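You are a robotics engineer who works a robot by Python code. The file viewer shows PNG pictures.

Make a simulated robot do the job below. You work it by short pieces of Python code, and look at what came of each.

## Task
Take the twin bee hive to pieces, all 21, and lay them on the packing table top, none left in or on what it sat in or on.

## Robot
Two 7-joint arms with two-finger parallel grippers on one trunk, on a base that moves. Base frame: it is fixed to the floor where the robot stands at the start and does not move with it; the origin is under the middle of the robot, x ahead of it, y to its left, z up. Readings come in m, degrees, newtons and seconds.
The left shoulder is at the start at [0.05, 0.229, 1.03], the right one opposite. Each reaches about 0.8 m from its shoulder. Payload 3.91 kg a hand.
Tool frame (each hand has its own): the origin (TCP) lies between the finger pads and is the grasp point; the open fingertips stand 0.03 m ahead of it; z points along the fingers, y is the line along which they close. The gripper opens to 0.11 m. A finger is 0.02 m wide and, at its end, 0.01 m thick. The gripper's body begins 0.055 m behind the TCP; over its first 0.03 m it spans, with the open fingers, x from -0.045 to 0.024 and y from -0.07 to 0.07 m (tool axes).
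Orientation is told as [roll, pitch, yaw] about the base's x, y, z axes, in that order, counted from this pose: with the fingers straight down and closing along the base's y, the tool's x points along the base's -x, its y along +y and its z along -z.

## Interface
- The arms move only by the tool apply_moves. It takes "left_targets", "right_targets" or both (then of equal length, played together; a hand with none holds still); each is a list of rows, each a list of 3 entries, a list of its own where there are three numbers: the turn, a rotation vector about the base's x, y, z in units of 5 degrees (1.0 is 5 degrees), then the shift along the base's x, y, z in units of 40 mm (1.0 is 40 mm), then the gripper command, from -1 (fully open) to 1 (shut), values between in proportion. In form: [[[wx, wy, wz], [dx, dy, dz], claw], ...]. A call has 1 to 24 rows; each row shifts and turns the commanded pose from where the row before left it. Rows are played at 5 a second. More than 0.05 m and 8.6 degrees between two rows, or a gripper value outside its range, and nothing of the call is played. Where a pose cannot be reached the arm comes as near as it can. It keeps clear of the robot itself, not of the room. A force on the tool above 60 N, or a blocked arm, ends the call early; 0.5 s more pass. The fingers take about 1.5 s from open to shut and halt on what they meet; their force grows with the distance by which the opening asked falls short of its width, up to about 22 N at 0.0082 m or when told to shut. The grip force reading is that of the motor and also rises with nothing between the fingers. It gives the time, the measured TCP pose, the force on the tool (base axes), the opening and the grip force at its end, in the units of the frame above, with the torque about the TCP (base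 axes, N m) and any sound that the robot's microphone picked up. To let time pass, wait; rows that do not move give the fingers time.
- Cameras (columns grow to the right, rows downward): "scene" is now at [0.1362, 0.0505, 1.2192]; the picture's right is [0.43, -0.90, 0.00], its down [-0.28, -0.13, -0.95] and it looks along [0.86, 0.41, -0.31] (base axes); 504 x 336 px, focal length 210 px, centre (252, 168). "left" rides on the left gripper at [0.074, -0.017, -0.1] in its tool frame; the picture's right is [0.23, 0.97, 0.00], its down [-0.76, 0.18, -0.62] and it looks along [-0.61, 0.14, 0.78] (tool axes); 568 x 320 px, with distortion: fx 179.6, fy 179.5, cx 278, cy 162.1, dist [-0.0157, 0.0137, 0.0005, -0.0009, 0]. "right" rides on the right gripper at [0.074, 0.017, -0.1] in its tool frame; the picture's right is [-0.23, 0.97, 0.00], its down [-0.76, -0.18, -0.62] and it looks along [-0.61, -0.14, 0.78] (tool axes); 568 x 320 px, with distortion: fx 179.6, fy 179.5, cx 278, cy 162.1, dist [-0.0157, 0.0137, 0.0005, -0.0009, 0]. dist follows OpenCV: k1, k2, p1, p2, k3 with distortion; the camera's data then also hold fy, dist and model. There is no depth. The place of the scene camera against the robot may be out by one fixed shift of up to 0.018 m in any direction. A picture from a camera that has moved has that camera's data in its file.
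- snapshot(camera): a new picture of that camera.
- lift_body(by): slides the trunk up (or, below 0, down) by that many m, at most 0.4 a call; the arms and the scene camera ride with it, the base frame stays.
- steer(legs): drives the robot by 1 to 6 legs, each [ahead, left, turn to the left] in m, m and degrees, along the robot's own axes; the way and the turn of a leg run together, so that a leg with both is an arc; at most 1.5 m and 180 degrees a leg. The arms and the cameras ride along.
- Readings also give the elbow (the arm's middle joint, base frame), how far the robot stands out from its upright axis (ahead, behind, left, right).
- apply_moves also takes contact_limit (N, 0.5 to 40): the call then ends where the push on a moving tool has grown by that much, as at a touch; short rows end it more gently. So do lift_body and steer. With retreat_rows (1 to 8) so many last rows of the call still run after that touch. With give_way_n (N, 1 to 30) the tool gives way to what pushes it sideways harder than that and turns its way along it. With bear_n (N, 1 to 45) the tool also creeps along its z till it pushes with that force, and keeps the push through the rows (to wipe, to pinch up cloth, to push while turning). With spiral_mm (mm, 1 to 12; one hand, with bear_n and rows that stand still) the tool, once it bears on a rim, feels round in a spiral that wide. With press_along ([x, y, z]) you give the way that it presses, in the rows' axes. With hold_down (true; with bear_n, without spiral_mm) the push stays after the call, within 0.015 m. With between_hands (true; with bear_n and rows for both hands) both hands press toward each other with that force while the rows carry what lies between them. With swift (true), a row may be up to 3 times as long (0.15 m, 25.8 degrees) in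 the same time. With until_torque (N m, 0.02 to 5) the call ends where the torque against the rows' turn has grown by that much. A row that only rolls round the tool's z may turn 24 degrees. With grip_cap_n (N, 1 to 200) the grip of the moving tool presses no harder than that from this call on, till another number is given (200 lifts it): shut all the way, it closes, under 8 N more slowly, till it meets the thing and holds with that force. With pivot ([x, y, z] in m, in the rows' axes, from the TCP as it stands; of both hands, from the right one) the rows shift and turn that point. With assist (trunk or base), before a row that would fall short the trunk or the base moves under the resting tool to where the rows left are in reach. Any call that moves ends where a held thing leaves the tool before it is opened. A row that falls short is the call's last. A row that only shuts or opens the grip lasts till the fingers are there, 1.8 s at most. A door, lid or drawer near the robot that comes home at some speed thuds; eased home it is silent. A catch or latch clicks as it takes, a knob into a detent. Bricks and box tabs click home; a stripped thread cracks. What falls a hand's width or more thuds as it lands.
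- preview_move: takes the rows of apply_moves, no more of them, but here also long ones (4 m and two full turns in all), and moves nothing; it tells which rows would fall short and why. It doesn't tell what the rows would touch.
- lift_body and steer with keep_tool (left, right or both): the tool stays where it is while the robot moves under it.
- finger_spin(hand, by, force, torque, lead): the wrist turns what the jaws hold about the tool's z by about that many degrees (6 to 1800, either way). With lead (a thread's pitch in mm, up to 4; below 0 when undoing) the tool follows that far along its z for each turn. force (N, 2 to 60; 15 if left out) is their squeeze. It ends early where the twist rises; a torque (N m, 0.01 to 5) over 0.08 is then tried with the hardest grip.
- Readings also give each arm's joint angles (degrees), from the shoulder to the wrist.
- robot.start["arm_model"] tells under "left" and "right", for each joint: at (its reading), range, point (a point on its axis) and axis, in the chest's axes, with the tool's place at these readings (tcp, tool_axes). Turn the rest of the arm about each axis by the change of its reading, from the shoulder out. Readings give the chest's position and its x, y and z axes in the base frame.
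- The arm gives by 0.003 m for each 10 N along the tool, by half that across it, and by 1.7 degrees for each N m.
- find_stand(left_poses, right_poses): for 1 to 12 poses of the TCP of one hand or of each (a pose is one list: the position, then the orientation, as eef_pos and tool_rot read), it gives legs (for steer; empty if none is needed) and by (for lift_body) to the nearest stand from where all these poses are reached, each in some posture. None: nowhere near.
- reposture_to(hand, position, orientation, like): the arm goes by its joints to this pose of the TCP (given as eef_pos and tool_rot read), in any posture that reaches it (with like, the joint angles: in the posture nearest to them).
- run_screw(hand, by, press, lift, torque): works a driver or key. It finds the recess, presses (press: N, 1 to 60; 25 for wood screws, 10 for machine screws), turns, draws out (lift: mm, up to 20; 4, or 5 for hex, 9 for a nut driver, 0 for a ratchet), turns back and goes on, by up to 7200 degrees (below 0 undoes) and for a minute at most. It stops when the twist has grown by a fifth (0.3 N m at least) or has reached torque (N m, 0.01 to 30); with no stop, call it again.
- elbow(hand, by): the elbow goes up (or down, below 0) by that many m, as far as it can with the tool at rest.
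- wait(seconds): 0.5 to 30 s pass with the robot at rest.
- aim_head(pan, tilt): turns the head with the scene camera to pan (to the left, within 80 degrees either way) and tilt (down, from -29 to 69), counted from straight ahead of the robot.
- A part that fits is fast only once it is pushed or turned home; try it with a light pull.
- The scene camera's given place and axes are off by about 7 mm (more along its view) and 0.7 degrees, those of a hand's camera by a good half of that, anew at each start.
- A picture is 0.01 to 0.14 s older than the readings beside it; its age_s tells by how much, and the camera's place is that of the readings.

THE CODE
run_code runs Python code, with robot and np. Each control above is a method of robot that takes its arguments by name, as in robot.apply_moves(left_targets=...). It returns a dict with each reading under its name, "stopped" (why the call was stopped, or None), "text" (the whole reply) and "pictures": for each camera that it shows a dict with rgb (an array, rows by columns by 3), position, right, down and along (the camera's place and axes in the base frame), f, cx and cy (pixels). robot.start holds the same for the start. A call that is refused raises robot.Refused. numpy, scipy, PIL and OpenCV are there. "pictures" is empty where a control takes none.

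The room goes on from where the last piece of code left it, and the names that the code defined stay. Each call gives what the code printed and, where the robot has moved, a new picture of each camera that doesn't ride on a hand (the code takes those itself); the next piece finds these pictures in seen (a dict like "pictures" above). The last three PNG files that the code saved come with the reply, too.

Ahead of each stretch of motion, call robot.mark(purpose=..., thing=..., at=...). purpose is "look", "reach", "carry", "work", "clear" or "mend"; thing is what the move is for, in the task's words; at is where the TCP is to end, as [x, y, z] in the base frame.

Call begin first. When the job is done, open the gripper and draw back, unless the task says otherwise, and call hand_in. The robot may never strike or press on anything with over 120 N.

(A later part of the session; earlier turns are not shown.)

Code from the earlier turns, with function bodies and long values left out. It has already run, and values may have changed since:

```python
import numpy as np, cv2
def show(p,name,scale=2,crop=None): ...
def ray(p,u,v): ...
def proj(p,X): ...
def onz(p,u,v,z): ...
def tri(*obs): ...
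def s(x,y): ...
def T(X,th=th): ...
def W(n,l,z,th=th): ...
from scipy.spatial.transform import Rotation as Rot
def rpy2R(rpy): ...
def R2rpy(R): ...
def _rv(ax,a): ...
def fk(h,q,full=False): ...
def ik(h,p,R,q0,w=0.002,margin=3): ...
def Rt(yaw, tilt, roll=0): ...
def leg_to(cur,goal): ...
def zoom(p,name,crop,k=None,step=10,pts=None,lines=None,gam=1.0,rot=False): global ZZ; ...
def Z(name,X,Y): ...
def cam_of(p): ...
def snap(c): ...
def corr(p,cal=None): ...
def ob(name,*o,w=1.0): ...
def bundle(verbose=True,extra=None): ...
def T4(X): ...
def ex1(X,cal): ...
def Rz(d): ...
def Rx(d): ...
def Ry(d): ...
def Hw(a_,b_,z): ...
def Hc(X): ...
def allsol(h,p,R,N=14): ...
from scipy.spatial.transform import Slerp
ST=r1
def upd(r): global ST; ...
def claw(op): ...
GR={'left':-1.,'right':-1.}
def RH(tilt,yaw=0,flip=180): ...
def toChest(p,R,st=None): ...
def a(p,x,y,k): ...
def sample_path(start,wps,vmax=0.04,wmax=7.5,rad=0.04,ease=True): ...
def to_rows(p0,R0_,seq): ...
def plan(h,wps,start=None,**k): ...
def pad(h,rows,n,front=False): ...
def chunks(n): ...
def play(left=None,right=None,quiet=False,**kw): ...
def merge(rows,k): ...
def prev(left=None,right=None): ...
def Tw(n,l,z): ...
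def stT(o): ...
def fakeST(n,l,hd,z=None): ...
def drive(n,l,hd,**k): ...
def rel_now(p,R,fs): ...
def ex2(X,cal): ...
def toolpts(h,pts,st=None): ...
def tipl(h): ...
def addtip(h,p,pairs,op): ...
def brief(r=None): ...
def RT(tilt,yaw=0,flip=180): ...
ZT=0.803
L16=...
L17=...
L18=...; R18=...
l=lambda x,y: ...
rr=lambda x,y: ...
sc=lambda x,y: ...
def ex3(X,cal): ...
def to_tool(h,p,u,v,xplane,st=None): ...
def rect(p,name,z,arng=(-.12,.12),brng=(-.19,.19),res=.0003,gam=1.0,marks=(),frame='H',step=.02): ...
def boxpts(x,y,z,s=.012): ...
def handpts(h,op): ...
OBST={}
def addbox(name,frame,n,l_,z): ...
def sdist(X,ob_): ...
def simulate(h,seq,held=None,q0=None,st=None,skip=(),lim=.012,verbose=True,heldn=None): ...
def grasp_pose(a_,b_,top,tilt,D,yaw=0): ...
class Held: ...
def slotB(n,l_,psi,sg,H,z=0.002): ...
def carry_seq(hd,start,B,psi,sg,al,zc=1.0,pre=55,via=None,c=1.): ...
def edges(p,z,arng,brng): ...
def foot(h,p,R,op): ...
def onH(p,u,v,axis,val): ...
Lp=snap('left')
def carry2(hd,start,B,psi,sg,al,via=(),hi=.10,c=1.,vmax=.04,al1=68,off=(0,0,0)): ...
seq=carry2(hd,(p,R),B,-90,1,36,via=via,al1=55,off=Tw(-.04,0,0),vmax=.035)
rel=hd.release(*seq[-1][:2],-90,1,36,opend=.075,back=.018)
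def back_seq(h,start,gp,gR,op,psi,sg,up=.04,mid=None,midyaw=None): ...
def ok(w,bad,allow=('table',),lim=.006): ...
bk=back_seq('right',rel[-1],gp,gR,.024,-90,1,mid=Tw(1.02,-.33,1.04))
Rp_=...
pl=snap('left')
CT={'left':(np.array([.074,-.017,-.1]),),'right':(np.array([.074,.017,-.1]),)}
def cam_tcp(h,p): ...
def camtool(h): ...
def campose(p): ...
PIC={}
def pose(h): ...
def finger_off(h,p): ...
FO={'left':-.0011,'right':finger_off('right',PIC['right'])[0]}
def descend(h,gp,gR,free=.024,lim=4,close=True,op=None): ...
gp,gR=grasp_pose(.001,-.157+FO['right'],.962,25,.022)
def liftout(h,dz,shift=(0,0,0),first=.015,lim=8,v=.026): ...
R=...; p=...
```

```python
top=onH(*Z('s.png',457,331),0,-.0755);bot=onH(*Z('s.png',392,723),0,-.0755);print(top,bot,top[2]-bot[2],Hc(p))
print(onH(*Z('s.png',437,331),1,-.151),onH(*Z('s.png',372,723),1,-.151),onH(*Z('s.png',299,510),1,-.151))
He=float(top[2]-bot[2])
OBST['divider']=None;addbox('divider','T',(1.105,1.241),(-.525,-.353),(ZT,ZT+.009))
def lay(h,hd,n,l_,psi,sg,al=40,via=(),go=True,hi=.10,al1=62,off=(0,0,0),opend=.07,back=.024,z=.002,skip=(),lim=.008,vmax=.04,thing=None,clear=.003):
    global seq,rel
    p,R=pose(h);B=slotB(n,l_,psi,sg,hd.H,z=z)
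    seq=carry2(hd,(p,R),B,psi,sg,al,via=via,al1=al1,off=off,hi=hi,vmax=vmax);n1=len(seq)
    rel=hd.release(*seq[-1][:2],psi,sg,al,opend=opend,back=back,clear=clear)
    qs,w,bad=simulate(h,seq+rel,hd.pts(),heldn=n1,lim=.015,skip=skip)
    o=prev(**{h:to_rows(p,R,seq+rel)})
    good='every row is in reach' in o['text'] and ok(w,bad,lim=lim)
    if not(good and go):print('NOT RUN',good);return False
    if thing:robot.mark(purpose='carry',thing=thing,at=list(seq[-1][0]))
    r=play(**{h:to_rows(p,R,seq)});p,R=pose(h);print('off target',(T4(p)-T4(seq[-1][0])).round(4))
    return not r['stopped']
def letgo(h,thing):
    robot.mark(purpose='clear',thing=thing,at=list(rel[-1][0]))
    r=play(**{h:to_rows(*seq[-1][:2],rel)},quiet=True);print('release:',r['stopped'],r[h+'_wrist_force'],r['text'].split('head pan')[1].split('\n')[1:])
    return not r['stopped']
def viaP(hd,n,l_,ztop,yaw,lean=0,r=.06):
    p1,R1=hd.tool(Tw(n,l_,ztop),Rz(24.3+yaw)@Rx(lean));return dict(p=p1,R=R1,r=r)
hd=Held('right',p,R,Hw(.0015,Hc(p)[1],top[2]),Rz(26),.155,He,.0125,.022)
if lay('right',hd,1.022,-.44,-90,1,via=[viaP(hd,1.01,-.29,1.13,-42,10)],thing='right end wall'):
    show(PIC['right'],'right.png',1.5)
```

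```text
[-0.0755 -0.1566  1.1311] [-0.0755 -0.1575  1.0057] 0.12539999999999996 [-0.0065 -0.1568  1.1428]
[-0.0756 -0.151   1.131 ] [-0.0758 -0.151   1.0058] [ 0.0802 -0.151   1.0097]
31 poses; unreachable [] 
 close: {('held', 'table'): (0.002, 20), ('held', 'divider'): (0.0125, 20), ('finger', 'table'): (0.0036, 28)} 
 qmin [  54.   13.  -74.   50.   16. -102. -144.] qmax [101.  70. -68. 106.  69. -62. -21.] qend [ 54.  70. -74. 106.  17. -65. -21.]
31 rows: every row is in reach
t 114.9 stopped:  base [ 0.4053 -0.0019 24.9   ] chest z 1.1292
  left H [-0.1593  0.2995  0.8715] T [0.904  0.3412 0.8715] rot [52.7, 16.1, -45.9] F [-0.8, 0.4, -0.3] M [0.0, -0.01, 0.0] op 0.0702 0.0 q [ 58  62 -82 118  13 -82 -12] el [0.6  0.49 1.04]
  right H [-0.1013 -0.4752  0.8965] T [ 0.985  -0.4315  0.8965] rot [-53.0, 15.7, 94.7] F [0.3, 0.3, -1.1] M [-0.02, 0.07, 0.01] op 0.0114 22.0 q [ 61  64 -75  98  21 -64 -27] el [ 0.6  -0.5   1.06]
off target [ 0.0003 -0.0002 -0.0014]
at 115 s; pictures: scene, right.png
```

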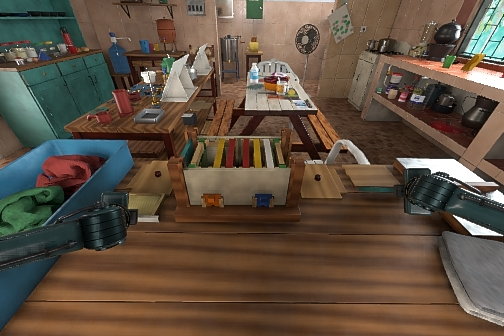

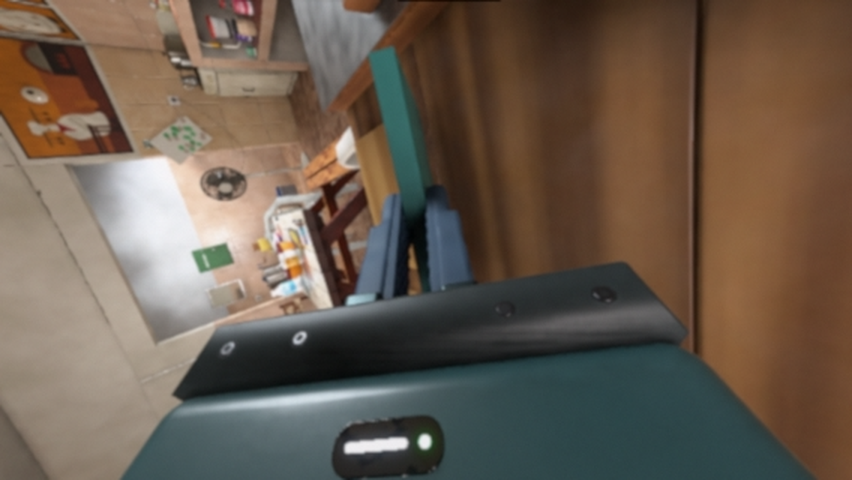

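```python
def approach(h,gp,gR,op,thing,mid=None,up=.04,start=None,look=None,lim=.008):
    p,R=start[:2] if start else pose(h)
    bk=back_seq(h,(p,R,GR[h]),gp,gR,op,0,0,mid=mid,up=up)
    qs,w,bad=simulate(h,bk,lim=.012)
    rows=to_rows(p,R,bk);o=prev(**{h:rows})
    if not('every row is in reach' in o['text'] and ok(w,bad,lim=lim)):print('NOT RUN');return False
    robot.mark(purpose='reach',thing=thing,at=list(gp))
    r=play(**{h:rows});return not r['stopped']
def look(h,z,b0,op,gp,gR,ar=(.035,.06)):
    p,R=pose(h);print('tcp',Hc(p),R2rpy(R).round(1),'finger',finger_off(h,PIC[h]),'edges',edges(PIC[h],z,ar,(b0-.04,b0+.04)))
    rect(PIC[h],'rect.png',z,(-.06,.11),(b0-.08,b0+.08),res=.00025,marks=foot(h,gp,gR,op),gam=.8)
def table_view(name='tv.png',z=None,cam='scene'):
    p=snap(cam);rect(p,name,z or ZT+.01,(.53,1.27),(-.72,.52),res=.001,frame='T',step=.05,gam=.8)
letgo('right','right end wall')
addbox('endR','T',(.96,1.09),(-.52,-.36),(ZT,ZT+.013))
gp,gR=grasp_pose(.002,-.0888+FO['right'],.956,27,.02)
if approach('right',gp,gR,.0225,'right white frame',mid=Tw(.97,-.30,1.05),start=rel[-1]):
    look('right',.956,-.089,.0225,gp,gR);table_view()
```

```text
release: None [0.3, 0.6, 0.0] []
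15 poses; unreachable [] 
 close: {} 
 qmin [  59.    8.  -80.   56.   21.  -82. -134.] qmax [ 91.  73. -71. 113.  65. -65. -27.] qend [  90.    8.  -80.   56.   65.  -80. -134.]
15 rows: every row is in reach
t 121.2 stopped:  base [ 0.4053 -0.0019 24.9   ] chest z 1.1284
  left H [-0.1594  0.2996  0.8715] T [0.9039 0.3413 0.8715] rot [52.7, 16.1, -45.9] F [0.2, -0.5, -0.3] M [-0.02, 0.02, 0.03] op 0.0702 0.1 q [ 58  62 -82 118  12 -82 -12] el [0.6  0.49 1.04]
  right H [-0.0092 -0.0849  1.0061] T [ 1.0655 -0.0386  1.0061] rot [-0.1, 27.2, -154.2] F [-0.3, -0.6, -0.2] M [-0.02, -0.02, 0.0] op 0.0229 0.1 q [  90    8  -79   56   64  -80 -133] el [ 0.76 -0.25  1.13]
tcp [-0.0084 -0.0868  1.0076] [  -0.    27.2 -154.1] finger (0.0009, 0.0443) edges [-64.6, -78.8, -98.2, -113.8, -128.2]
at 121 s; pictures: scene, rect.png, tv.png
```

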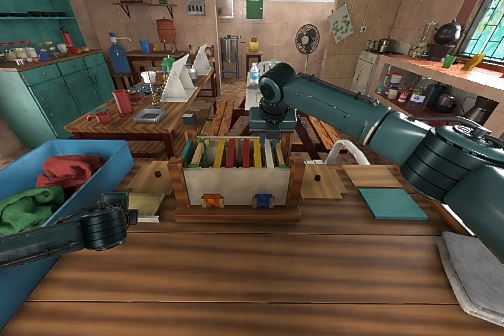

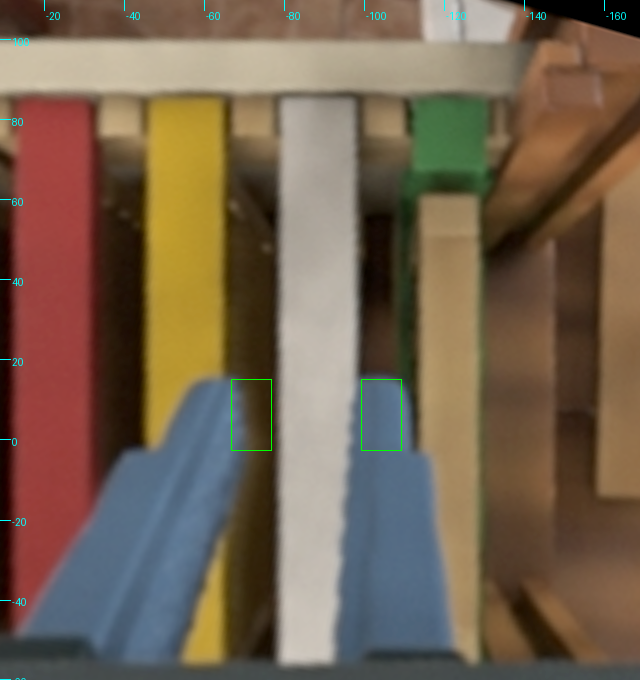

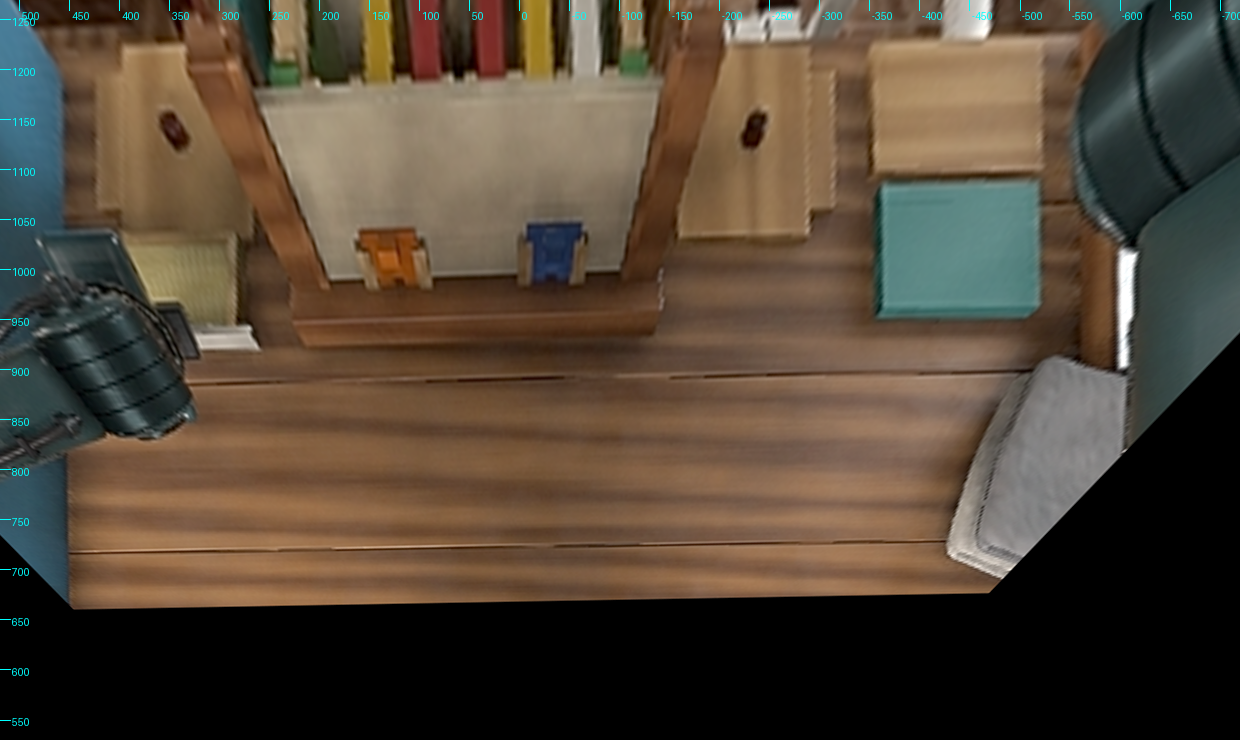

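```python
def take_frame(h,b,tilt,thing,dest,top=.956,D=.02,a0=.002):
    global hd
    gp,gR=grasp_pose(a0,b+FO[h],top,tilt,D)
    if not descend(h,gp,gR):return False
    if not .015<ST[h+'_opening']<.021:print('odd opening');return False
    p0,R0_=pose(h);hd=Held(h,p0,R0_,Hw(a0,Hc(p0)[1],top),Rz(26),.17,.1045,.019,D)
    robot.mark(purpose='carry',thing=thing,at=list(dest))
    return True
def upvia(h,dz,first=.02,r=.02):
    p,R=pose(h);return [dict(p=p+[0,0,first],v=.009,r=.004),dict(p=p+[0,0,dz],v=.028,r=r)]
if take_frame('right',-.0885,27,'right white frame',Tw(.945,-.235,.885)):
    via=upvia('right',.155)+[viaP(hd,1.0,-.19,1.115,-40,5,r=.05)]
    if lay('right',hd,.974,-.248,-90,1,via=via,hi=.115,off=Tw(-.01,-.015,0),skip=(('held','hivebody'),),thing='right white frame'):show(PIC['right'],'right.png',1.5)
```

```text
t 123.9 stopped:  base [ 0.4053 -0.0019 24.9   ] chest z 1.1261
  left H [-0.1594  0.2996  0.8714] T [0.9039 0.3413 0.8714] rot [52.7, 16.1, -45.9] F [0.4, -0.5, 0.2] M [0.0, -0.01, -0.01] op 0.0702 0.0 q [ 59  62 -82 118  13 -83 -13] el [0.59 0.5  1.04]
  right H [-0.0053 -0.0887  0.9656] T [ 1.0695 -0.0422  0.9656] rot [0.0, 26.8, -154.2] F [-0.9, 0.6, 0.2] M [0.0, 0.02, 0.02] op 0.0173 21.8 q [  88    8  -82   56   64  -76 -132] el [ 0.77 -0.26  1.11]
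37 poses; unreachable [] 
 close: {('finger', 'hivebody'): (-0.0227, 0), ('held', 'post-1-1'): (0.0003, 15), ('held', 'table'): (0.002, 27), ('held', 'coverR'): (0.0102, 27), ('finger', 'table'): (0.0028, 34)} 
 qmin [  67.    4.  -92.   46.   14. -105. -140.] qmax [102.  45. -77. 117.  71. -76.  -3.] qend [ 67.  45. -92. 117.  15. -99.  -3.]
39 rows: every row is in reach
NOT RUN False
at 124 s; pictures: scene
```

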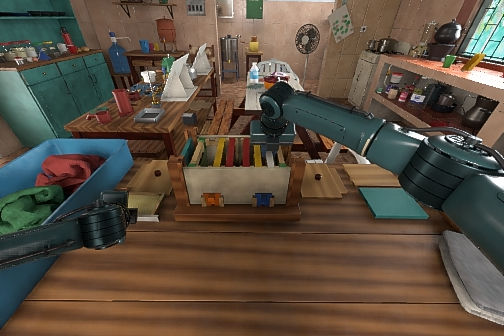

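```python
_sim=simulate
def simulate(h,seq,held=None,q0=None,st=None,skip=(),lim=.012,verbose=True,heldn=None):
    st=st or ST;q=np.array(q0 if q0 is not None else ST[h+'_joint angles'],float);C=np.array(st['chest axes']).T;c0=np.array(st['chest position'])
    worst={};qs=[];bad=[];vert=True
    for i,(p,R,c) in enumerate(seq):
        q,e,ea=ik(h,*toChest(p,R,st),q,margin=2);qs.append(q)
        if e>.001 or ea>.5:bad.append((i,round(e,3),round(ea,1)))
        pts=[C@x+c0 for x in fk(h,q,True)[2]]
        vert=vert and np.linalg.norm(p[:2]-seq[0][0][:2])<.0012
        parts={k:(v@R.T+p,0) for k,v in handpts(h,.055*(1-c) if (held is None or (heldn is not None and i>=heldn)) else .02).items()}
        parts['wrist']=(np.linspace(p-.14*R[:,2],p-.19*R[:,2],3),.048);parts['fore']=(np.linspace(pts[3],pts[5],8),.052);parts['elbow']=(np.array([pts[3]]),.065);parts['upper']=(np.linspace(pts[1],pts[3],6),.055)
        if held is not None and (heldn is None or i<heldn):parts['held']=(held@R.T+p,0)
        for pn,(X,rad) in parts.items():
            for on,o in OBST.items():
                if on in skip or (pn,on) in skip:continue
                if vert and held is not None and pn in('held','finger') and (on in('hivebody','floor') or on.startswith(('post','wall'))):continue
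                d=sdist(X,o).min()-rad
                if d<worst.get((pn,on),(lim,))[0]:worst[(pn,on)]=(round(float(d),4),i)
    qs=np.array(qs)
    if verbose:print(len(seq),'poses; unreachable',bad[:4],'\n close:',worst,'\n qmin',qs.min(0).round(),'qmax',qs.max(0).round(),'qend',qs[-1].round())
    return qs,worst,bad
via=upvia('right',.158)+[viaP(hd,.975,-.255,1.115,-55,8,r=.05)]
if lay('right',hd,.974,-.248,-90,1,via=via,hi=.10,off=Tw(-.01,-.015,0),thing='right white frame'):show(PIC['right'],'right.png',1.5)
```

```text
37 poses; unreachable [] 
 close: {('held', 'table'): (0.002, 27), ('held', 'coverR'): (0.0102, 27), ('finger', 'table'): (0.0028, 34)} 
 qmin [  67.    4.  -93.   47.   14. -108. -140.] qmax [102.  45. -76. 117.  71. -76.  -3.] qend [ 67.  45. -92. 117.  15. -99.  -3.]
37 rows: every row is in reach
t 130.3 stopped:  base [ 0.4053 -0.0019 24.9   ] chest z 1.1266
  left H [-0.1594  0.2996  0.8715] T [0.9039 0.3413 0.8715] rot [52.6, 16.0, -46.0] F [-1.3, -0.2, -0.3] M [0.02, -0.01, 0.0] op 0.0702 0.1 q [ 59  62 -82 118  13 -83 -13] el [0.59 0.5  1.04]
  right H [-0.1358 -0.2806  0.8863] T [ 0.9448 -0.238   0.8863] rot [-53.4, 16.7, 92.8] F [0.3, 0.1, -1.1] M [0.0, 0.03, 0.03] op 0.0172 22.4 q [ 75  42 -96 109  20 -94  -4] el [ 0.69 -0.42  1.06]
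off target [-0.0001  0.0013 -0.0014]
at 130 s; pictures: scene, right.png
```

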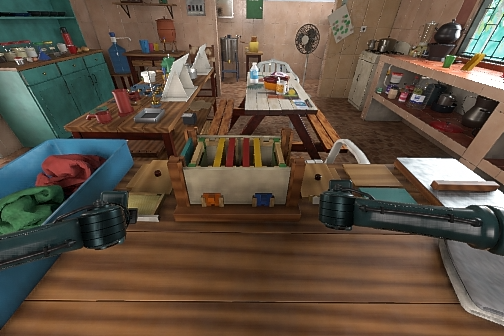

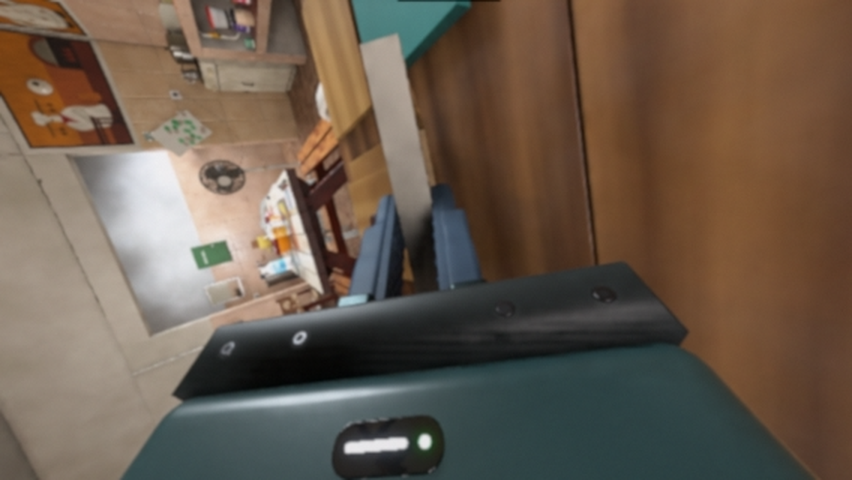

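```python
def testslot(h,n,l_,psi,sg,tilt,zc,al=40,H=.1045,L=.17,stn=(.405,-.002,.6),b=None):
    b=b if b is not None else (.056 if h=='left' else -.056)
    gp,gR=grasp_pose(.002,b,.956,tilt,.02);hd_=Held(h,gp,gR,Hw(.002,b,.956),Rz(26),L,H,.019,.02)
    st=fakeST(*stn,z=zc);s_=1 if h=='left' else -1
    via=[dict(p=gp+[0,0,.155],r=.02),viaP(hd_,.5*(n+.95),.6*l_+.4*(b+.046),1.11,psi*.5,sg*12)]
    sq=carry2(hd_,(gp,gR),slotB(n,l_,psi,sg,H),psi,sg,al,via=via,al1=58);n1=len(sq);sq+=hd_.release(*sq[-1][:2],psi,sg,al)
    qs,w,bad=simulate(h,sq,hd_.pts(),q0=[80,15,-68,62,55,-82,-135],st=st,heldn=n1,verbose=False)
    pw=sq[-1][0]-.19*sq[-1][1][:,2]
    print(h,n,l_,psi,sg,'zc',zc,'bad',bad[:2],{k:v for k,v in w.items() if k[1]!='table' or v[0]<0},'\n    qmin',qs.min(0).round(),'qmax',qs.max(0).round(),'wrist',T4(pw).round(2))
for zc in (1.2,1.27):
    testslot('right',.745,-.32,-90,1,28,zc);testslot('right',.627,-.32,-90,1,28,zc);testslot('left',.627,.35,90,-1,22,zc)
    testslot('right',.627,-.32,-70,1,28,zc)
    testslot('right',.655,-.33,0,1,28,zc)
```

```text
right 0.745 -0.32 -90 1 zc 1.2 bad [(15, np.float64(0.005), np.float64(1.2)), (16, np.float64(0.013), np.float64(3.1))] {} 
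    qmin [  67.    1. -145.   51.  -10. -113. -136.] qmax [108.  63. -63. 142.  64. -75.  38.] wrist [ 0.54 -0.22  0.98]
right 0.627 -0.32 -90 1 zc 1.2 bad [(14, np.float64(0.015), np.float64(4.1)), (15, np.float64(0.031), np.float64(8.5))] {} 
    qmin [  -7.    1. -145.   51.  -54. -113. -136.] qmax [154.  66. -63. 142.  93. -66.  64.] wrist [ 0.43 -0.22  0.98]
left 0.627 0.35 90 -1 zc 1.2 bad [(13, np.float64(0.008), np.float64(2.1)), (14, np.float64(0.025), np.float64(6.8))] {} 
    qmin [ -64.  -21.  -70.   54.  -18. -113. -141.] qmax [ 88.  73.  27. 142.  74. -20. -41.] wrist [0.42 0.27 0.99]
right 0.627 -0.32 -70 1 zc 1.2 bad [(13, np.float64(0.008), np.float64(2.2)), (14, np.float64(0.029), np.float64(7.7))] {} 
    qmin [ -64.  -21.  -73.   51.   48. -113. -170.] qmax [ 89.  68.  35. 142.  75. -25. -42.] wrist [ 0.4  -0.3   0.98]
right 0.655 -0.33 0 1 zc 1.2 bad [(14, np.float64(0.01), np.float64(2.8)), (15, np.float64(0.018), np.float64(4.9))] {} 
    qmin [   4.    1. -143.   51.   49. -100. -170.] qmax [ 134.  145.  -13.  142.  145.  -16. -109.] wrist [ 0.56 -0.53  0.98]
right 0.745 -0.32 -90 1 zc 1.27 bad [(16, np.float64(0.002), np.float64(0.4)), (17, np.float64(0.003), np.float64(0.5))] {} 
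    qmin [  33.    1. -109.   47.  -24. -113. -133.] qmax [ 81.  66. -62. 142.  51. -68.  21.] wrist [ 0.54 -0.22  0.98]
right 0.627 -0.32 -90 1 zc 1.27 bad [(13, np.float64(0.003), np.float64(0.8)), (14, np.float64(0.019), np.float64(4.9))] {} 
    qmin [   6.    1. -145.   47.  -42. -113. -133.] qmax [103.  65. -63. 142.  61. -68.  46.] wrist [ 0.43 -0.22  0.98]
left 0.627 0.35 90 -1 zc 1.27 bad [(13, np.float64(0.014), np.float64(3.4)), (14, np.float64(0.03), np.float64(7.3))] {} 
    qmin [ -64.  -15.  -72.   52.  -61. -113. -139.] qmax [ 81.  62.  12. 142.  61. -56.   8.] wrist [0.42 0.27 0.99]
right 0.627 -0.32 -70 1 zc 1.27 bad [(13, np.float64(0.014), np.float64(3.6)), (14, np.float64(0.034), np.float64(8.4))] {} 
    qmin [  38.    1. -145.   47.  -54. -113. -133.] qmax [ 94.  73. -59. 142.  54. -68.  30.] wrist [ 0.4  -0.3   0.98]
right 0.655 -0.33 0 1 zc 1.27 bad [(13, np.float64(0.004), np.float64(0.9)), (14, np.float64(0.013), np.float64(3.4))] {} 
    qmin [ -64.    1.  -75.   47.   46. -110. -170.] qmax [  82.   68.   45.  142.   90.  -22. -108.] wrist [ 0.56 -0.53  0.98]
at 130 s; pictures: none, as the robot has not moved
```

```python
def carry3(hd,start,n,l_,psi,sg,al,via=(),z=.002,c=1.,nmin=.78,hi=.07,vmax=.04,dl=0):
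    p,R=start;B=slotB(n,l_,psi,sg,hd.H,z=z)
    wps=list(via)
    pa,Ra=hd.lean(slotB(max(n,nmin),l_+dl,psi,sg,hd.H),psi,sg,al+14);wps.append(dict(p=pa+[0,0,hi],R=Ra,r=.06))
    pb,Rb=hd.lean(B,psi,sg,al+2);wps.append(dict(p=pb+[0,0,.03],R=Rb,v=.03,r=.012))
    pc,Rc=hd.lean(B,psi,sg,al);wps.append(dict(p=pc,R=Rc,v=.011))
    return sample_path((p,R,c),wps,vmax=vmax)
def testslot(h,n,l_,psi,sg,tilt,zc,al=40,H=.1045,L=.17,stn=(.405,-.002,.6),b=None,dl=0):
    b=b if b is not None else (.056 if h=='left' else -.056)
    gp,gR=grasp_pose(.002,b,.956,tilt,.02);hd_=Held(h,gp,gR,Hw(.002,b,.956),Rz(26),L,H,.019,.02)
    st=fakeST(*stn,z=zc)
    via=[dict(p=gp+[0,0,.155],r=.02),viaP(hd_,.86,.75*l_+.25*(b+.046),1.10,psi*.5,sg*14)]
    sq=carry3(hd_,(gp,gR),n,l_,psi,sg,al,via=via,dl=dl);n1=len(sq);sq+=hd_.release(*sq[-1][:2],psi,sg,al)
    qs,w,bad=simulate(h,sq,hd_.pts(),q0=[70,15,-68,62,50,-78,-135],st=st,heldn=n1,verbose=False)
    pw=sq[-1][0]-.19*sq[-1][1][:,2]
    print(h,n,l_,psi,sg,'zc',zc,'bad',[(i,float(e)) for i,e,_ in bad[:2]],{k:v for k,v in w.items() if k[1]!='table' or v[0]<0},'\n    qmin',qs.min(0).round(),'qmax',qs.max(0).round(),'qend',qs[-1].round(),'wrist',T4(pw).round(2))
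zc=1.27
testslot('right',.745,-.32,-90,1,28,zc);testslot('right',.627,-.32,-90,1,20,zc);testslot('left',.745,.35,90,-1,20,zc);testslot('left',.627,.35,90,-1,18,zc)
testslot('right',.655,-.33,0,1,28,zc);testslot('right',.655,-.1,0,1,28,zc);testslot('left',.655,.38,0,1,20,zc);testslot('left',.655,.2,0,-1,20,zc);testslot('right',.655,-.36,0,-1,28,zc)
```

```text
right 0.745 -0.32 -90 1 zc 1.27 bad [] {} 
    qmin [   7.    0.  -79.   47.  -32. -107. -134.] qmax [ 80.  63. -55. 137.  49. -69.   8.] qend [  7.  60. -79. 128. -32. -97.   8.] wrist [ 0.54 -0.22  0.98]
right 0.627 -0.32 -90 1 zc 1.27 bad [(20, 0.005), (21, 0.013)] {} 
    qmin [  29.   -6. -145.   31.  -39. -113. -142.] qmax [ 85.  73. -58. 142.  59. -70.  42.] qend [  37.   56. -142.  132.  -39. -113.   39.] wrist [ 0.42 -0.25  0.99]
left 0.745 0.35 90 -1 zc 1.27 bad [] {} 
    qmin [  -0.    9.  -71.   49.  -33. -100. -141.] qmax [ 80.  75. -48. 137.  58. -74.  13.] qend [ -0.  72. -71. 129. -33. -78.  13.] wrist [0.54 0.28 0.99]
left 0.627 0.35 90 -1 zc 1.27 bad [(20, 0.007), (21, 0.011)] {} 
    qmin [ -64.    7.  -68.   45.  -61. -100. -143.] qmax [ 81.  81.  -1. 142.  60. -59.  14.] qend [-64.  60. -24. 131. -61. -66.  14.] wrist [0.42 0.29 0.99]
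right 0.655 -0.33 0 1 zc 1.27 bad [(18, 0.004), (19, 0.009)] {} 
    qmin [  38.    0. -145.   47.   18.  -88. -170.] qmax [114. 123. -53. 128. 106.  40. -89.] qend [  68.   94. -137.   99.   18.   40.  -89.] wrist [ 0.56 -0.53  0.98]
right 0.655 -0.1 0 1 zc 1.27 bad [] {} 
    qmin [ -23.    0.  -74.   47.  -15.  -93. -134.] qmax [ 81.  68. -42. 138.  53.  -6. -69.] qend [-23.  68. -42. 126. -15.  -6. -69.] wrist [ 0.56 -0.3   0.98]
left 0.655 0.38 0 1 zc 1.27 bad [] {('held', 'basket'): (0.0032, 18)} 
    qmin [  40.    9. -138.   49.   10. -113. -141.] qmax [ 81.  69. -62. 136.  60. -74. -75.] qend [  66.   36. -138.  125.   30. -113.  -75.] wrist [0.58 0.17 0.99]
left 0.655 0.2 0 -1 zc 1.27 bad [(19, 0.002), (20, 0.004)] {} 
    qmin [ -50.    9.  -68.   49.   51.  -94. -170.] qmax [  80.   87.    4.  131.   98.  -11. -119.] qend [ -48.   65.    0.  122.   90.  -28. -170.] wrist [0.58 0.41 0.99]
right 0.655 -0.36 0 -1 zc 1.27 bad [] {('held', 'cloth'): (0.0033, 23)} 
    qmin [  -6.    0.  -99.   47.  -34. -113. -134.] qmax [  81.   70.  -62.  138.   54.  -68. -109.] qend [  -6.   44.  -62.  126.  -34. -113. -132.] wrist [ 0.56 -0.16  0.98]
at 130 s; pictures: none, as the robot has not moved
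```

```python
letgo('right','right white frame')
addbox('whiteR','T',(.922,1.03),(-.333,-.163),(ZT,ZT+.019))
robot.mark(purpose='reach',thing='left yellow frame',at=list(Hw(-.005,.056,.966)))
r=upd(robot.lift_body(by=1.268-ST['chest position'][2]));brief()
table_view();pose('right');pose('left');show(PIC['right'],'right.png',1.5)
```

```text
release: None [0.2, -0.4, -0.7] []
t 135.9 stopped: the arm was blocked (the scanner: something stands in the tr base [ 0.4053 -0.0019 24.9   ] chest z 1.2257
  left H [-0.1602  0.2995  0.9729] T [0.9031 0.3412 0.9729] rot [52.6, 16.0, -46.1] F [-0.2, -0.9, -0.4] M [0.0, 0.0, 0.0] op 0.0702 0.1 q [ 59  62 -82 118  13 -83 -13] el [0.59 0.49 1.14]
  right H [-0.1778 -0.2787  0.9739] T [ 0.9027 -0.2373  0.9739] rot [-53.3, 16.7, 93.0] F [0.4, -0.4, -1.1] M [-0.01, 0.02, -0.01] op 0.0696 0.1 q [ 72  44 -98 116  18 -98   1] el [ 0.68 -0.43  1.15]
  > stops so far: 1
  > stopped: the arm was blocked (the scanner: something stands in the trunk's way); the commanded pose is now the measured one
at 136 s; pictures: scene, tv.png, right.png
```

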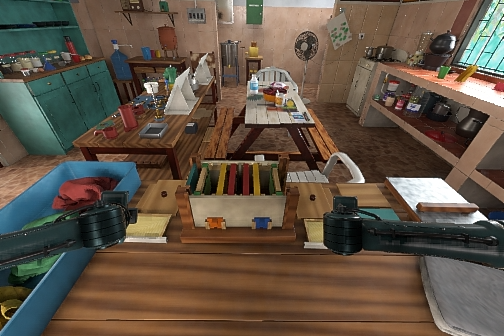

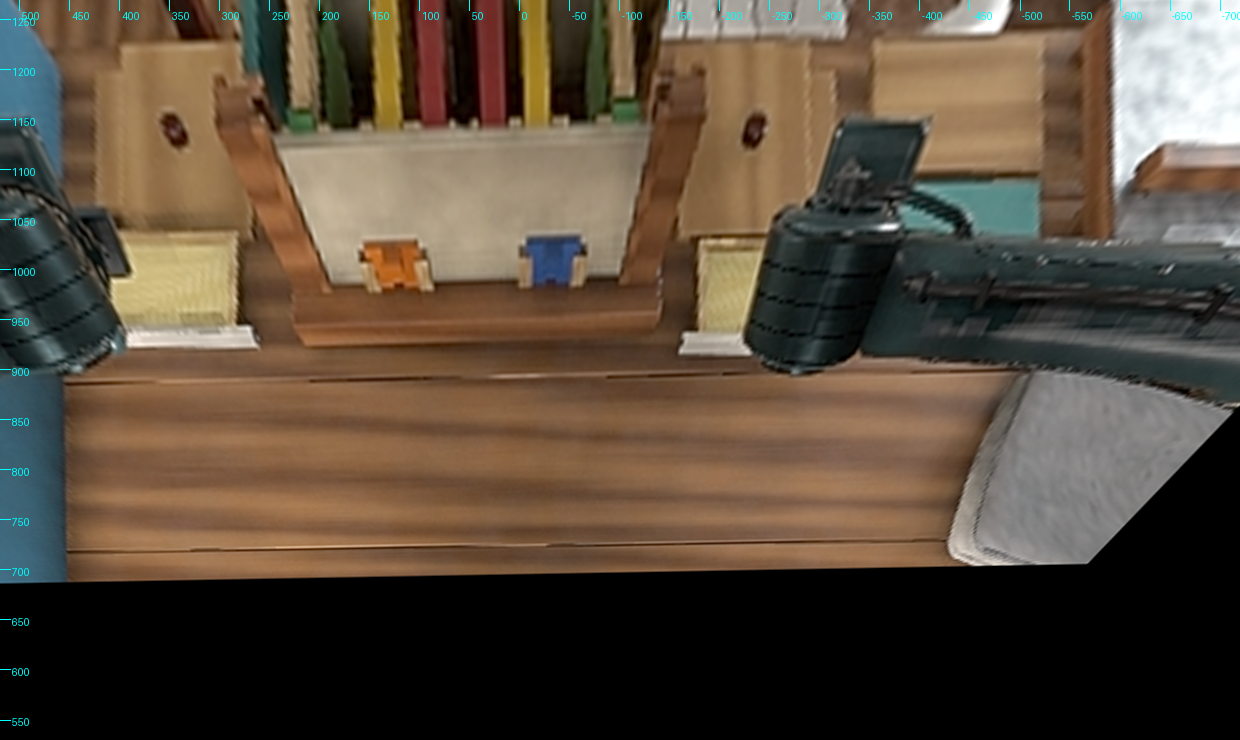

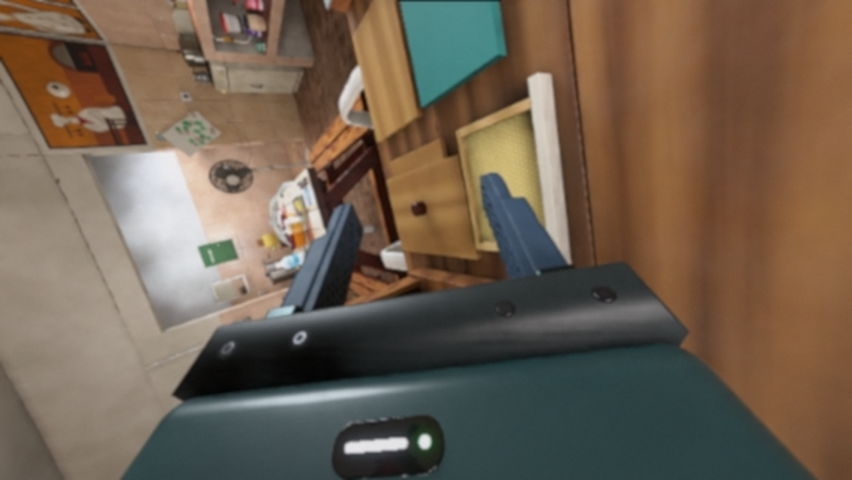

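```python
def back_seq(h,start,gp,gR,op,psi,sg,up=.04,mid=None,first=(0,0,.05)):
    p,R,c=start;sl=Slerp([0,1],Rot.from_matrix([R,gR]));pg=gp+[0,0,up]
    m=np.array(mid) if mid is not None else np.r_[(p[:2]*.75+pg[:2]*.25),max(pg[2]+.03,1.04)]
    w=[dict(p=p+np.array(first),R=sl(.06).as_matrix(),r=.03,v=.03)] if first is not None else []
    return sample_path(start,w+[dict(p=m,R=sl(.45).as_matrix(),r=.07,c=claw(op)),dict(p=pg+[0,0,.022],R=sl(.96).as_matrix(),r=.02),dict(p=pg,R=gR,v=.016,c=claw(op))],ease=False,wmax=8.2)
def approach(h,gp,gR,op,thing,mid=None,up=.04,start=None,lim=.008,first=(0,0,.05),go=True):
    p,R=start[:2] if start else pose(h)
    bk=back_seq(h,(p,R,GR[h]),gp,gR,op,0,0,mid=mid,up=up,first=first)
    qs,w,bad=simulate(h,bk,lim=.012)
    rows=to_rows(p,R,bk);o=prev(**{h:rows})
    if not(go and 'every row is in reach' in o['text'] and ok(w,[],lim=lim)):print('NOT RUN');return False
    robot.mark(purpose='reach',thing=thing,at=list(gp))
    r=play(**{h:rows});return not r['stopped']
gp,gR=grasp_pose(.002,.0555+FO['left'],.956,22,.02)
if approach('left',gp,gR,.0225,'left yellow frame',mid=Tw(.96,.25,1.05),first=None):
    look('left',.956,.056,.0225,gp,gR)
```

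```text
14 poses; unreachable [] 
 close: {} 
 qmin [  62.   14.  -85.   57.   17.  -81. -134.] qmax [ 84.  61. -81. 118.  67. -73. -21.] qend [  83.   14.  -85.   57.   67.  -73. -134.]
14 rows: every row is in reach
t 139.1 stopped:  base [ 0.4053 -0.0019 24.9   ] chest z 1.2275
  left H [-0.0034  0.0538  1.0076] T [1.0672 0.1002 1.0076] rot [0.1, 22.0, -154.1] F [0.6, -0.1, 0.1] M [0.0, 0.0, 0.03] op 0.0222 0.0 q [  83   13  -85   56   67  -73 -134] el [0.76 0.28 1.19]
  right H [-0.1777 -0.2785  0.9744] T [ 0.9028 -0.2371  0.9744] rot [-53.4, 16.7, 92.9] F [-1.1, -0.5, 0.0] M [0.0, -0.01, -0.03] op 0.0696 0.0 q [ 72  44 -98 116  18 -98   1] el [ 0.68 -0.43  1.15]
  > stops so far: 1
tcp [-0.0046  0.0555  1.0092] [   0.1   22.1 -153.9] finger (0.0001, 0.0433) edges [66.4, 47.2, 32.4]
at 139 s; pictures: scene, rect.png
```

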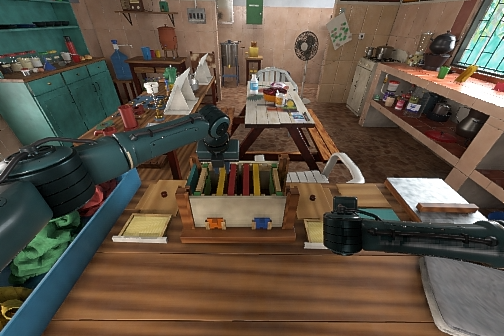

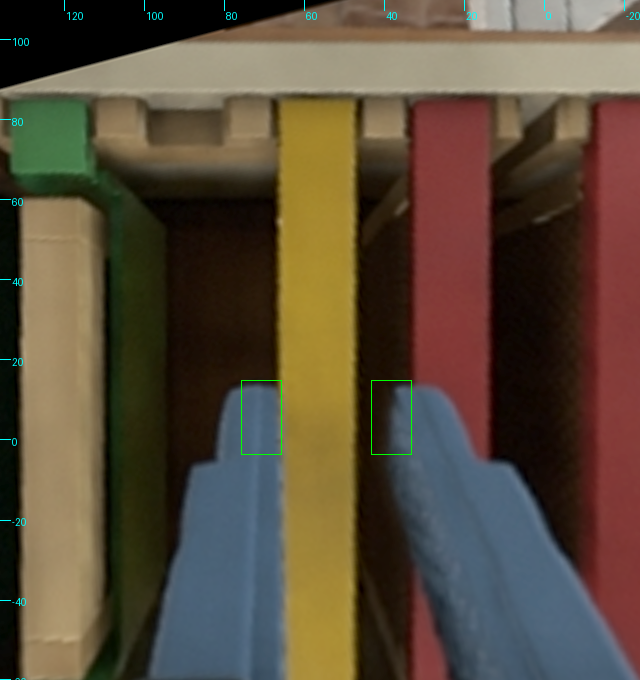

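```python
FO['left']=.0001
OBST.pop('whiteL');addbox('whiteL','T',(.93,1.036),(.262,.436),(ZT,ZT+.019))
def lay(h,hd,n,l_,psi,sg,al=40,via=(),go=True,hi=.07,nmin=.78,dl=0,opend=.07,back=.024,z=.003,skip=(),lim=.006,vmax=.04,thing=None,clear=.004,strict=True):
    global seq,rel
    p,R=pose(h)
    seq=carry3(hd,(p,R),n,l_,psi,sg,al,via=via,hi=hi,nmin=nmin,dl=dl,vmax=vmax,z=z);n1=len(seq)
    rel=hd.release(*seq[-1][:2],psi,sg,al,opend=opend,back=back,clear=clear)
    qs,w,bad=simulate(h,seq+rel,hd.pts(),heldn=n1,lim=.015,skip=skip)
    o=prev(**{h:to_rows(p,R,seq+rel)})
    good='every row is in reach' in o['text'] and ok(w,bad if strict else [],lim=lim)
    if not(good and go):print('NOT RUN',good);return False
    if thing:robot.mark(purpose='carry',thing=thing,at=list(seq[-1][0]))
    r=play(**{h:to_rows(p,R,seq)});p,R=pose(h);e=p-seq[-1][0];print('off target',(T4(p)-T4(seq[-1][0])).round(4),np.degrees(Rot.from_matrix(R@seq[-1][1].T).magnitude()).round(1))
    return not r['stopped'] and np.linalg.norm(e)<.004
if take_frame('left',.0568,22,'left yellow frame',Tw(.835,.343,.885)):
    via=upvia('left',.158)+[viaP(hd,.90,.30,1.11,52,-12,r=.05)]
    if lay('left',hd,.864,.351,90,-1,via=via,thing='left yellow frame'):show(PIC['left'],'left.png',1.5)
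```

```text
t 142.0 stopped:  base [ 0.4053 -0.0019 24.9   ] chest z 1.2275
  left H [-0.0044  0.0571  0.9643] T [1.066  0.1035 0.9643] rot [0.1, 22.2, -153.8] F [-0.4, 0.2, 0.7] M [0.0, -0.04, 0.0] op 0.0179 22.4 q [  79   13  -86   54   65  -69 -134] el [0.76 0.28 1.17]
  right H [-0.1778 -0.2788  0.9743] T [ 0.9027 -0.2374  0.9743] rot [-53.4, 16.7, 92.9] F [-0.1, 1.1, -0.5] M [-0.04, -0.01, -0.04] op 0.0696 0.2 q [ 72  44 -98 116  18 -98   1] el [ 0.68 -0.43  1.15]
  > stops so far: 1
35 poses; unreachable [] 
 close: {('held', 'basket'): (0.014, 25), ('held', 'whiteL'): (0.0015, 25), ('held', 'table'): (0.003, 25), ('finger', 'table'): (0.0036, 32)} 
 qmin [  46.   13.  -96.   54.   -9.  -95. -137.] qmax [ 93.  68. -77. 125.  72. -69.   8.] qend [ 46.  68. -96. 125.  -9. -79.   7.]
36 rows: every row is in reach
NOT RUN False
at 142 s; pictures: scene
```

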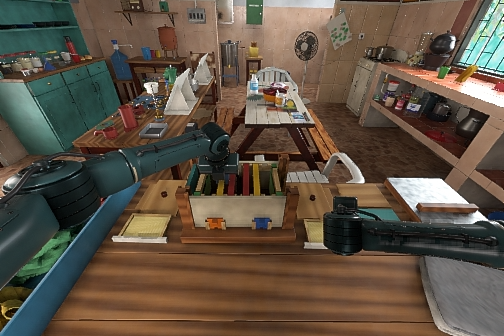

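```python
if lay('left',hd,.8605,.351,90,-1,via=via,thing='left yellow frame',lim=.004):
    show(PIC['left'],'left.png',1.5)
```

```text
35 poses; unreachable [] 
 close: {('held', 'basket'): (0.014, 25), ('held', 'whiteL'): (0.005, 25), ('held', 'table'): (0.003, 25), ('finger', 'table'): (0.0036, 32)} 
 qmin [  45.   13.  -96.   54.   -9.  -95. -137.] qmax [ 93.  69. -77. 126.  72. -69.   8.] qend [ 46.  68. -96. 125.  -9. -79.   8.]
36 rows: every row is in reach
t 148.6 stopped:  base [ 0.4053 -0.0019 24.9   ] chest z 1.2283
  left H [-0.232   0.3021  0.8886] T [0.8313 0.3417 0.8886] rot [52.1, 14.0, -48.4] F [0.1, 0.9, -1.8] M [-0.05, 0.06, 0.0] op 0.0178 22.1 q [ 53  66 -97 121  -2 -78   4] el [0.57 0.5  1.14]
  right H [-0.1777 -0.2788  0.9743] T [ 0.9028 -0.2373  0.9743] rot [-53.4, 16.7, 92.9] F [0.0, 0.7, -0.4] M [-0.02, -0.01, 0.02] op 0.0696 0.2 q [ 72  44 -98 116  18 -98   1] el [ 0.68 -0.43  1.15]
  > stops so far: 1
off target [-0.0007 -0.0031 -0.0001] 0.2
at 149 s; pictures: scene, left.png
```

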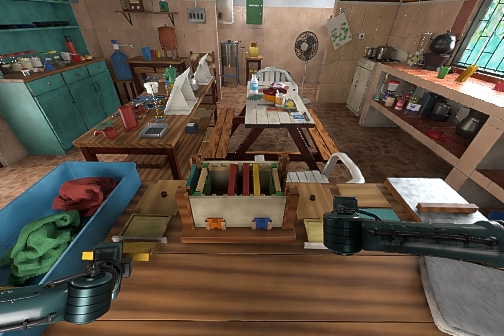

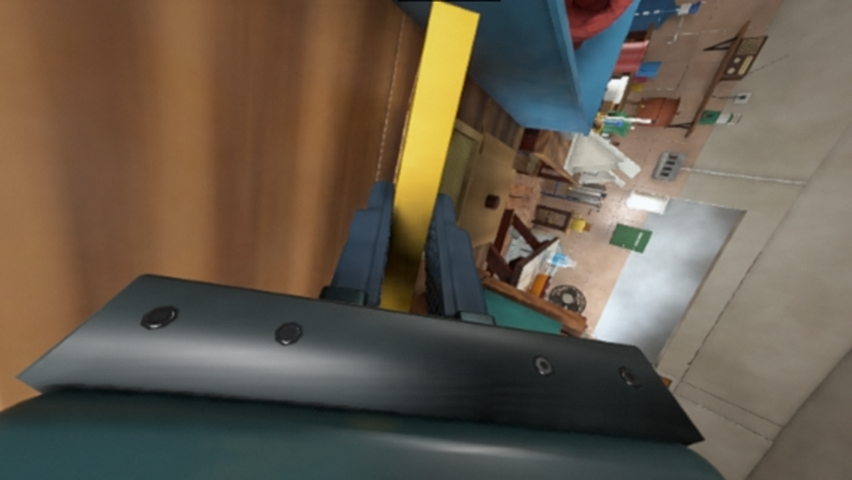

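```python
letgo('left','left yellow frame')
addbox('yellowL','T',(.811,.917),(.263,.435),(ZT,ZT+.019))
gp,gR=grasp_pose(.002,.0235+FO['left'],.956,22,.02)
if approach('left',gp,gR,.029,'left red frame',mid=Tw(.89,.27,1.05),start=rel[-1],first=Tw(.01,0,.05)):
    look('left',.956,.0235,.029,gp,gR);table_view()
```

```text
release: None [0.0, 0.6, 0.3] ['stops so far: 1']
15 poses; unreachable [] 
 close: {} 
 qmin [  51.    9.  -98.   53.   -5.  -78. -132.] qmax [ 86.  74. -87. 133.  69. -72.   2.] qend [  85.    9.  -89.   53.   69.  -72. -132.]
15 rows: every row is in reach
t 154.8 stopped:  base [ 0.4053 -0.0019 24.9   ] chest z 1.2289
  left H [-0.0058  0.0206  1.0078] T [1.0658 0.0669 1.0078] rot [0.0, 21.8, -154.1] F [0.4, -0.2, -0.2] M [0.02, 0.01, 0.02] op 0.0291 0.0 q [  85    8  -89   52   70  -72 -132] el [0.76 0.26 1.2 ]
  right H [-0.1778 -0.2787  0.9744] T [ 0.9027 -0.2373  0.9744] rot [-53.4, 16.7, 92.9] F [-0.2, -0.8, 0.0] M [-0.01, 0.03, 0.0] op 0.0696 0.0 q [ 72  44 -98 116  17 -98   1] el [ 0.68 -0.43  1.16]
  > stops so far: 1
tcp [-0.0071  0.0226  1.008 ] [  -0.1   21.9 -154.1] finger (0.0003, 0.0497) edges [34.1, 15.3, -11.5]
at 155 s; pictures: scene, rect.png, tv.png
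```

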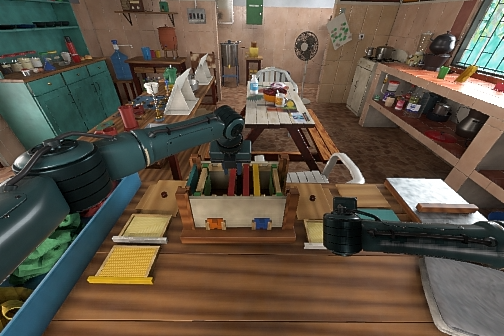

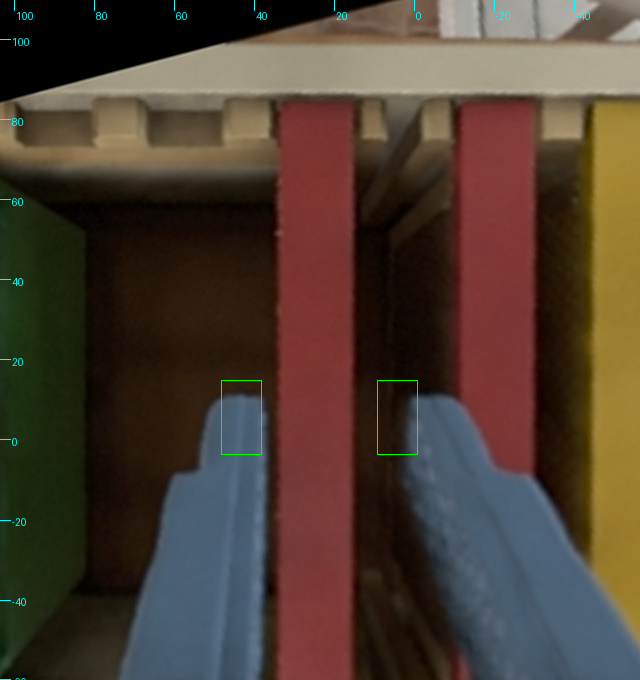

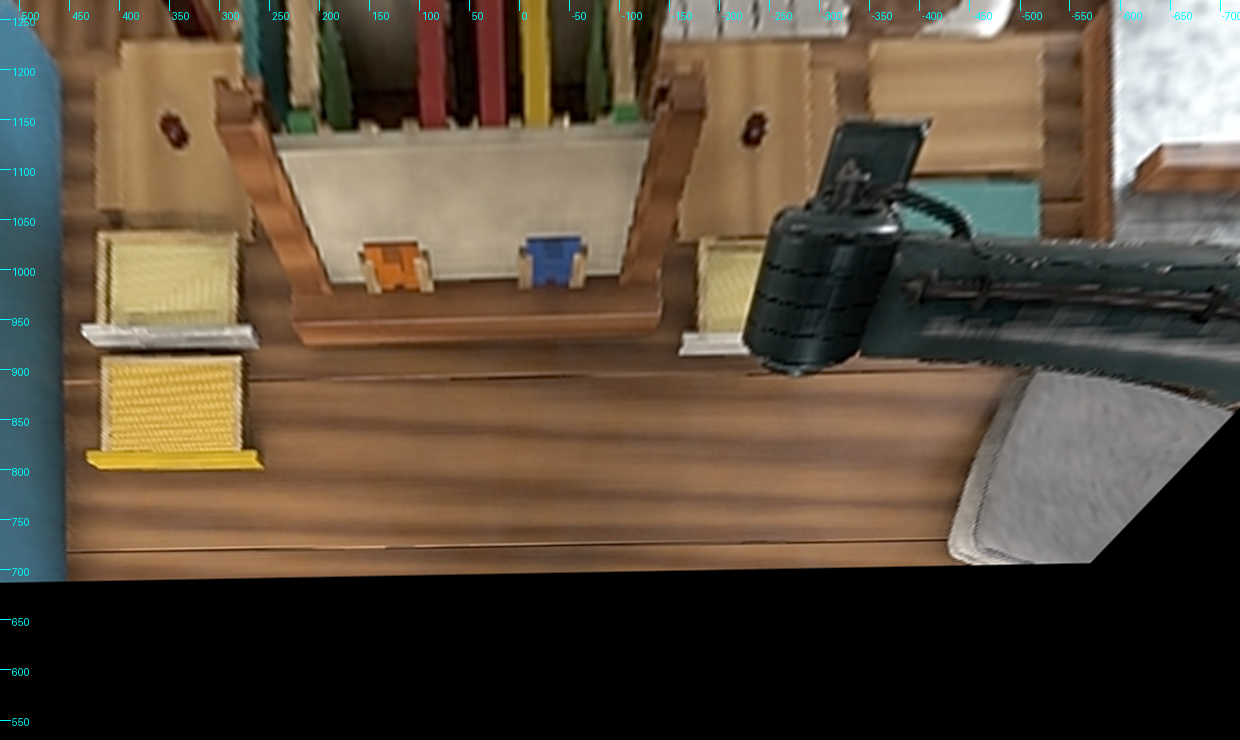

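```python
OBST.pop('yellowL');addbox('yellowL','T',(.808,.914),(.258,.432),(ZT,ZT+.019))
if take_frame('left',.0247,22,'left red frame',Tw(.71,.343,.885)):
    via=upvia('left',.158)+[viaP(hd,.90,.29,1.11,52,-12,r=.05)]
    lay('left',hd,.738,.349,90,-1,via=via,nmin=.83,hi=.06,thing='left red frame',lim=.004)
```

```text
t 157.8 stopped:  base [ 0.4053 -0.0019 24.9   ] chest z 1.2289
  left H [-0.0039  0.0218  0.9679] T [1.0676 0.0682 0.9679] rot [0.0, 22.5, -153.9] F [-0.5, 0.5, 1.1] M [0.0, -0.04, -0.01] op 0.0177 22.0 q [  81    8  -90   50   68  -68 -132] el [0.76 0.25 1.18]
  right H [-0.1778 -0.2788  0.9743] T [ 0.9027 -0.2374  0.9743] rot [-53.4, 16.7, 92.9] F [-0.2, 0.7, 0.8] M [0.0, 0.01, 0.01] op 0.0696 0.1 q [ 72  44 -98 116  17 -98   1] el [ 0.68 -0.43  1.16]
  > stops so far: 1
37 poses; unreachable [(23, np.float64(0.003), np.float64(0.2)), (24, np.float64(0.002), np.float64(0.1))] 
 close: {('held', 'yellowL'): (0.0055, 27), ('held', 'table'): (0.003, 27), ('finger', 'table'): (0.0042, 34)} 
 qmin [ -33.    8. -101.   51.  -34.  -94. -134.] qmax [ 95.  77. -29. 142.  74. -68.   1.] qend [-33.  66. -34. 138. -34. -79.  -2.]
37 rows: every row is in reach
NOT RUN False
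at 158 s; pictures: scene
```

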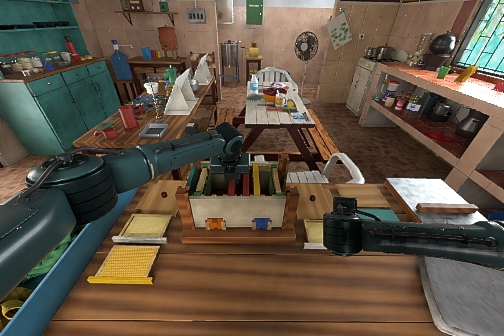

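```python
lay('left',hd,.738,.349,90,-1,al=35,opend=.075,via=via,nmin=.83,hi=.055,thing='left red frame',lim=.004)
show(PIC['left'],'left.png',1.5)
```

```text
37 poses; unreachable [] 
 close: {('held', 'table'): (0.003, 28), ('held', 'yellowL'): (0.0069, 28), ('finger', 'table'): (0.0041, 32)} 
 qmin [  38.    8. -115.   51.  -34.  -94. -134.] qmax [ 95.  77. -82. 141.  74. -68.  24.] qend [  38.   73. -115.  137.  -34.  -94.   23.]
37 rows: every row is in reach
t 164.6 stopped:  base [ 0.4053 -0.0019 24.9   ] chest z 1.2251
  left H [-0.3618  0.3048  0.8808] T [0.7015 0.3405 0.8808] rot [56.9, 12.7, -47.3] F [0.2, -0.5, -1.2] M [-0.03, 0.03, -0.01] op 0.0177 22.2 q [  44   73 -114  136  -27  -91   20] el [0.52 0.52 1.14]
  right H [-0.1777 -0.2789  0.9743] T [ 0.9028 -0.2374  0.9743] rot [-53.5, 16.6, 92.9] F [-0.2, -0.7, -0.5] M [0.01, 0.0, 0.0] op 0.0696 0.1 q [ 73  44 -98 117  18 -98   0] el [ 0.68 -0.43  1.15]
  > stops so far: 1
off target [ 0.     -0.0003  0.    ] 0.3
at 165 s; pictures: scene, left.png
```

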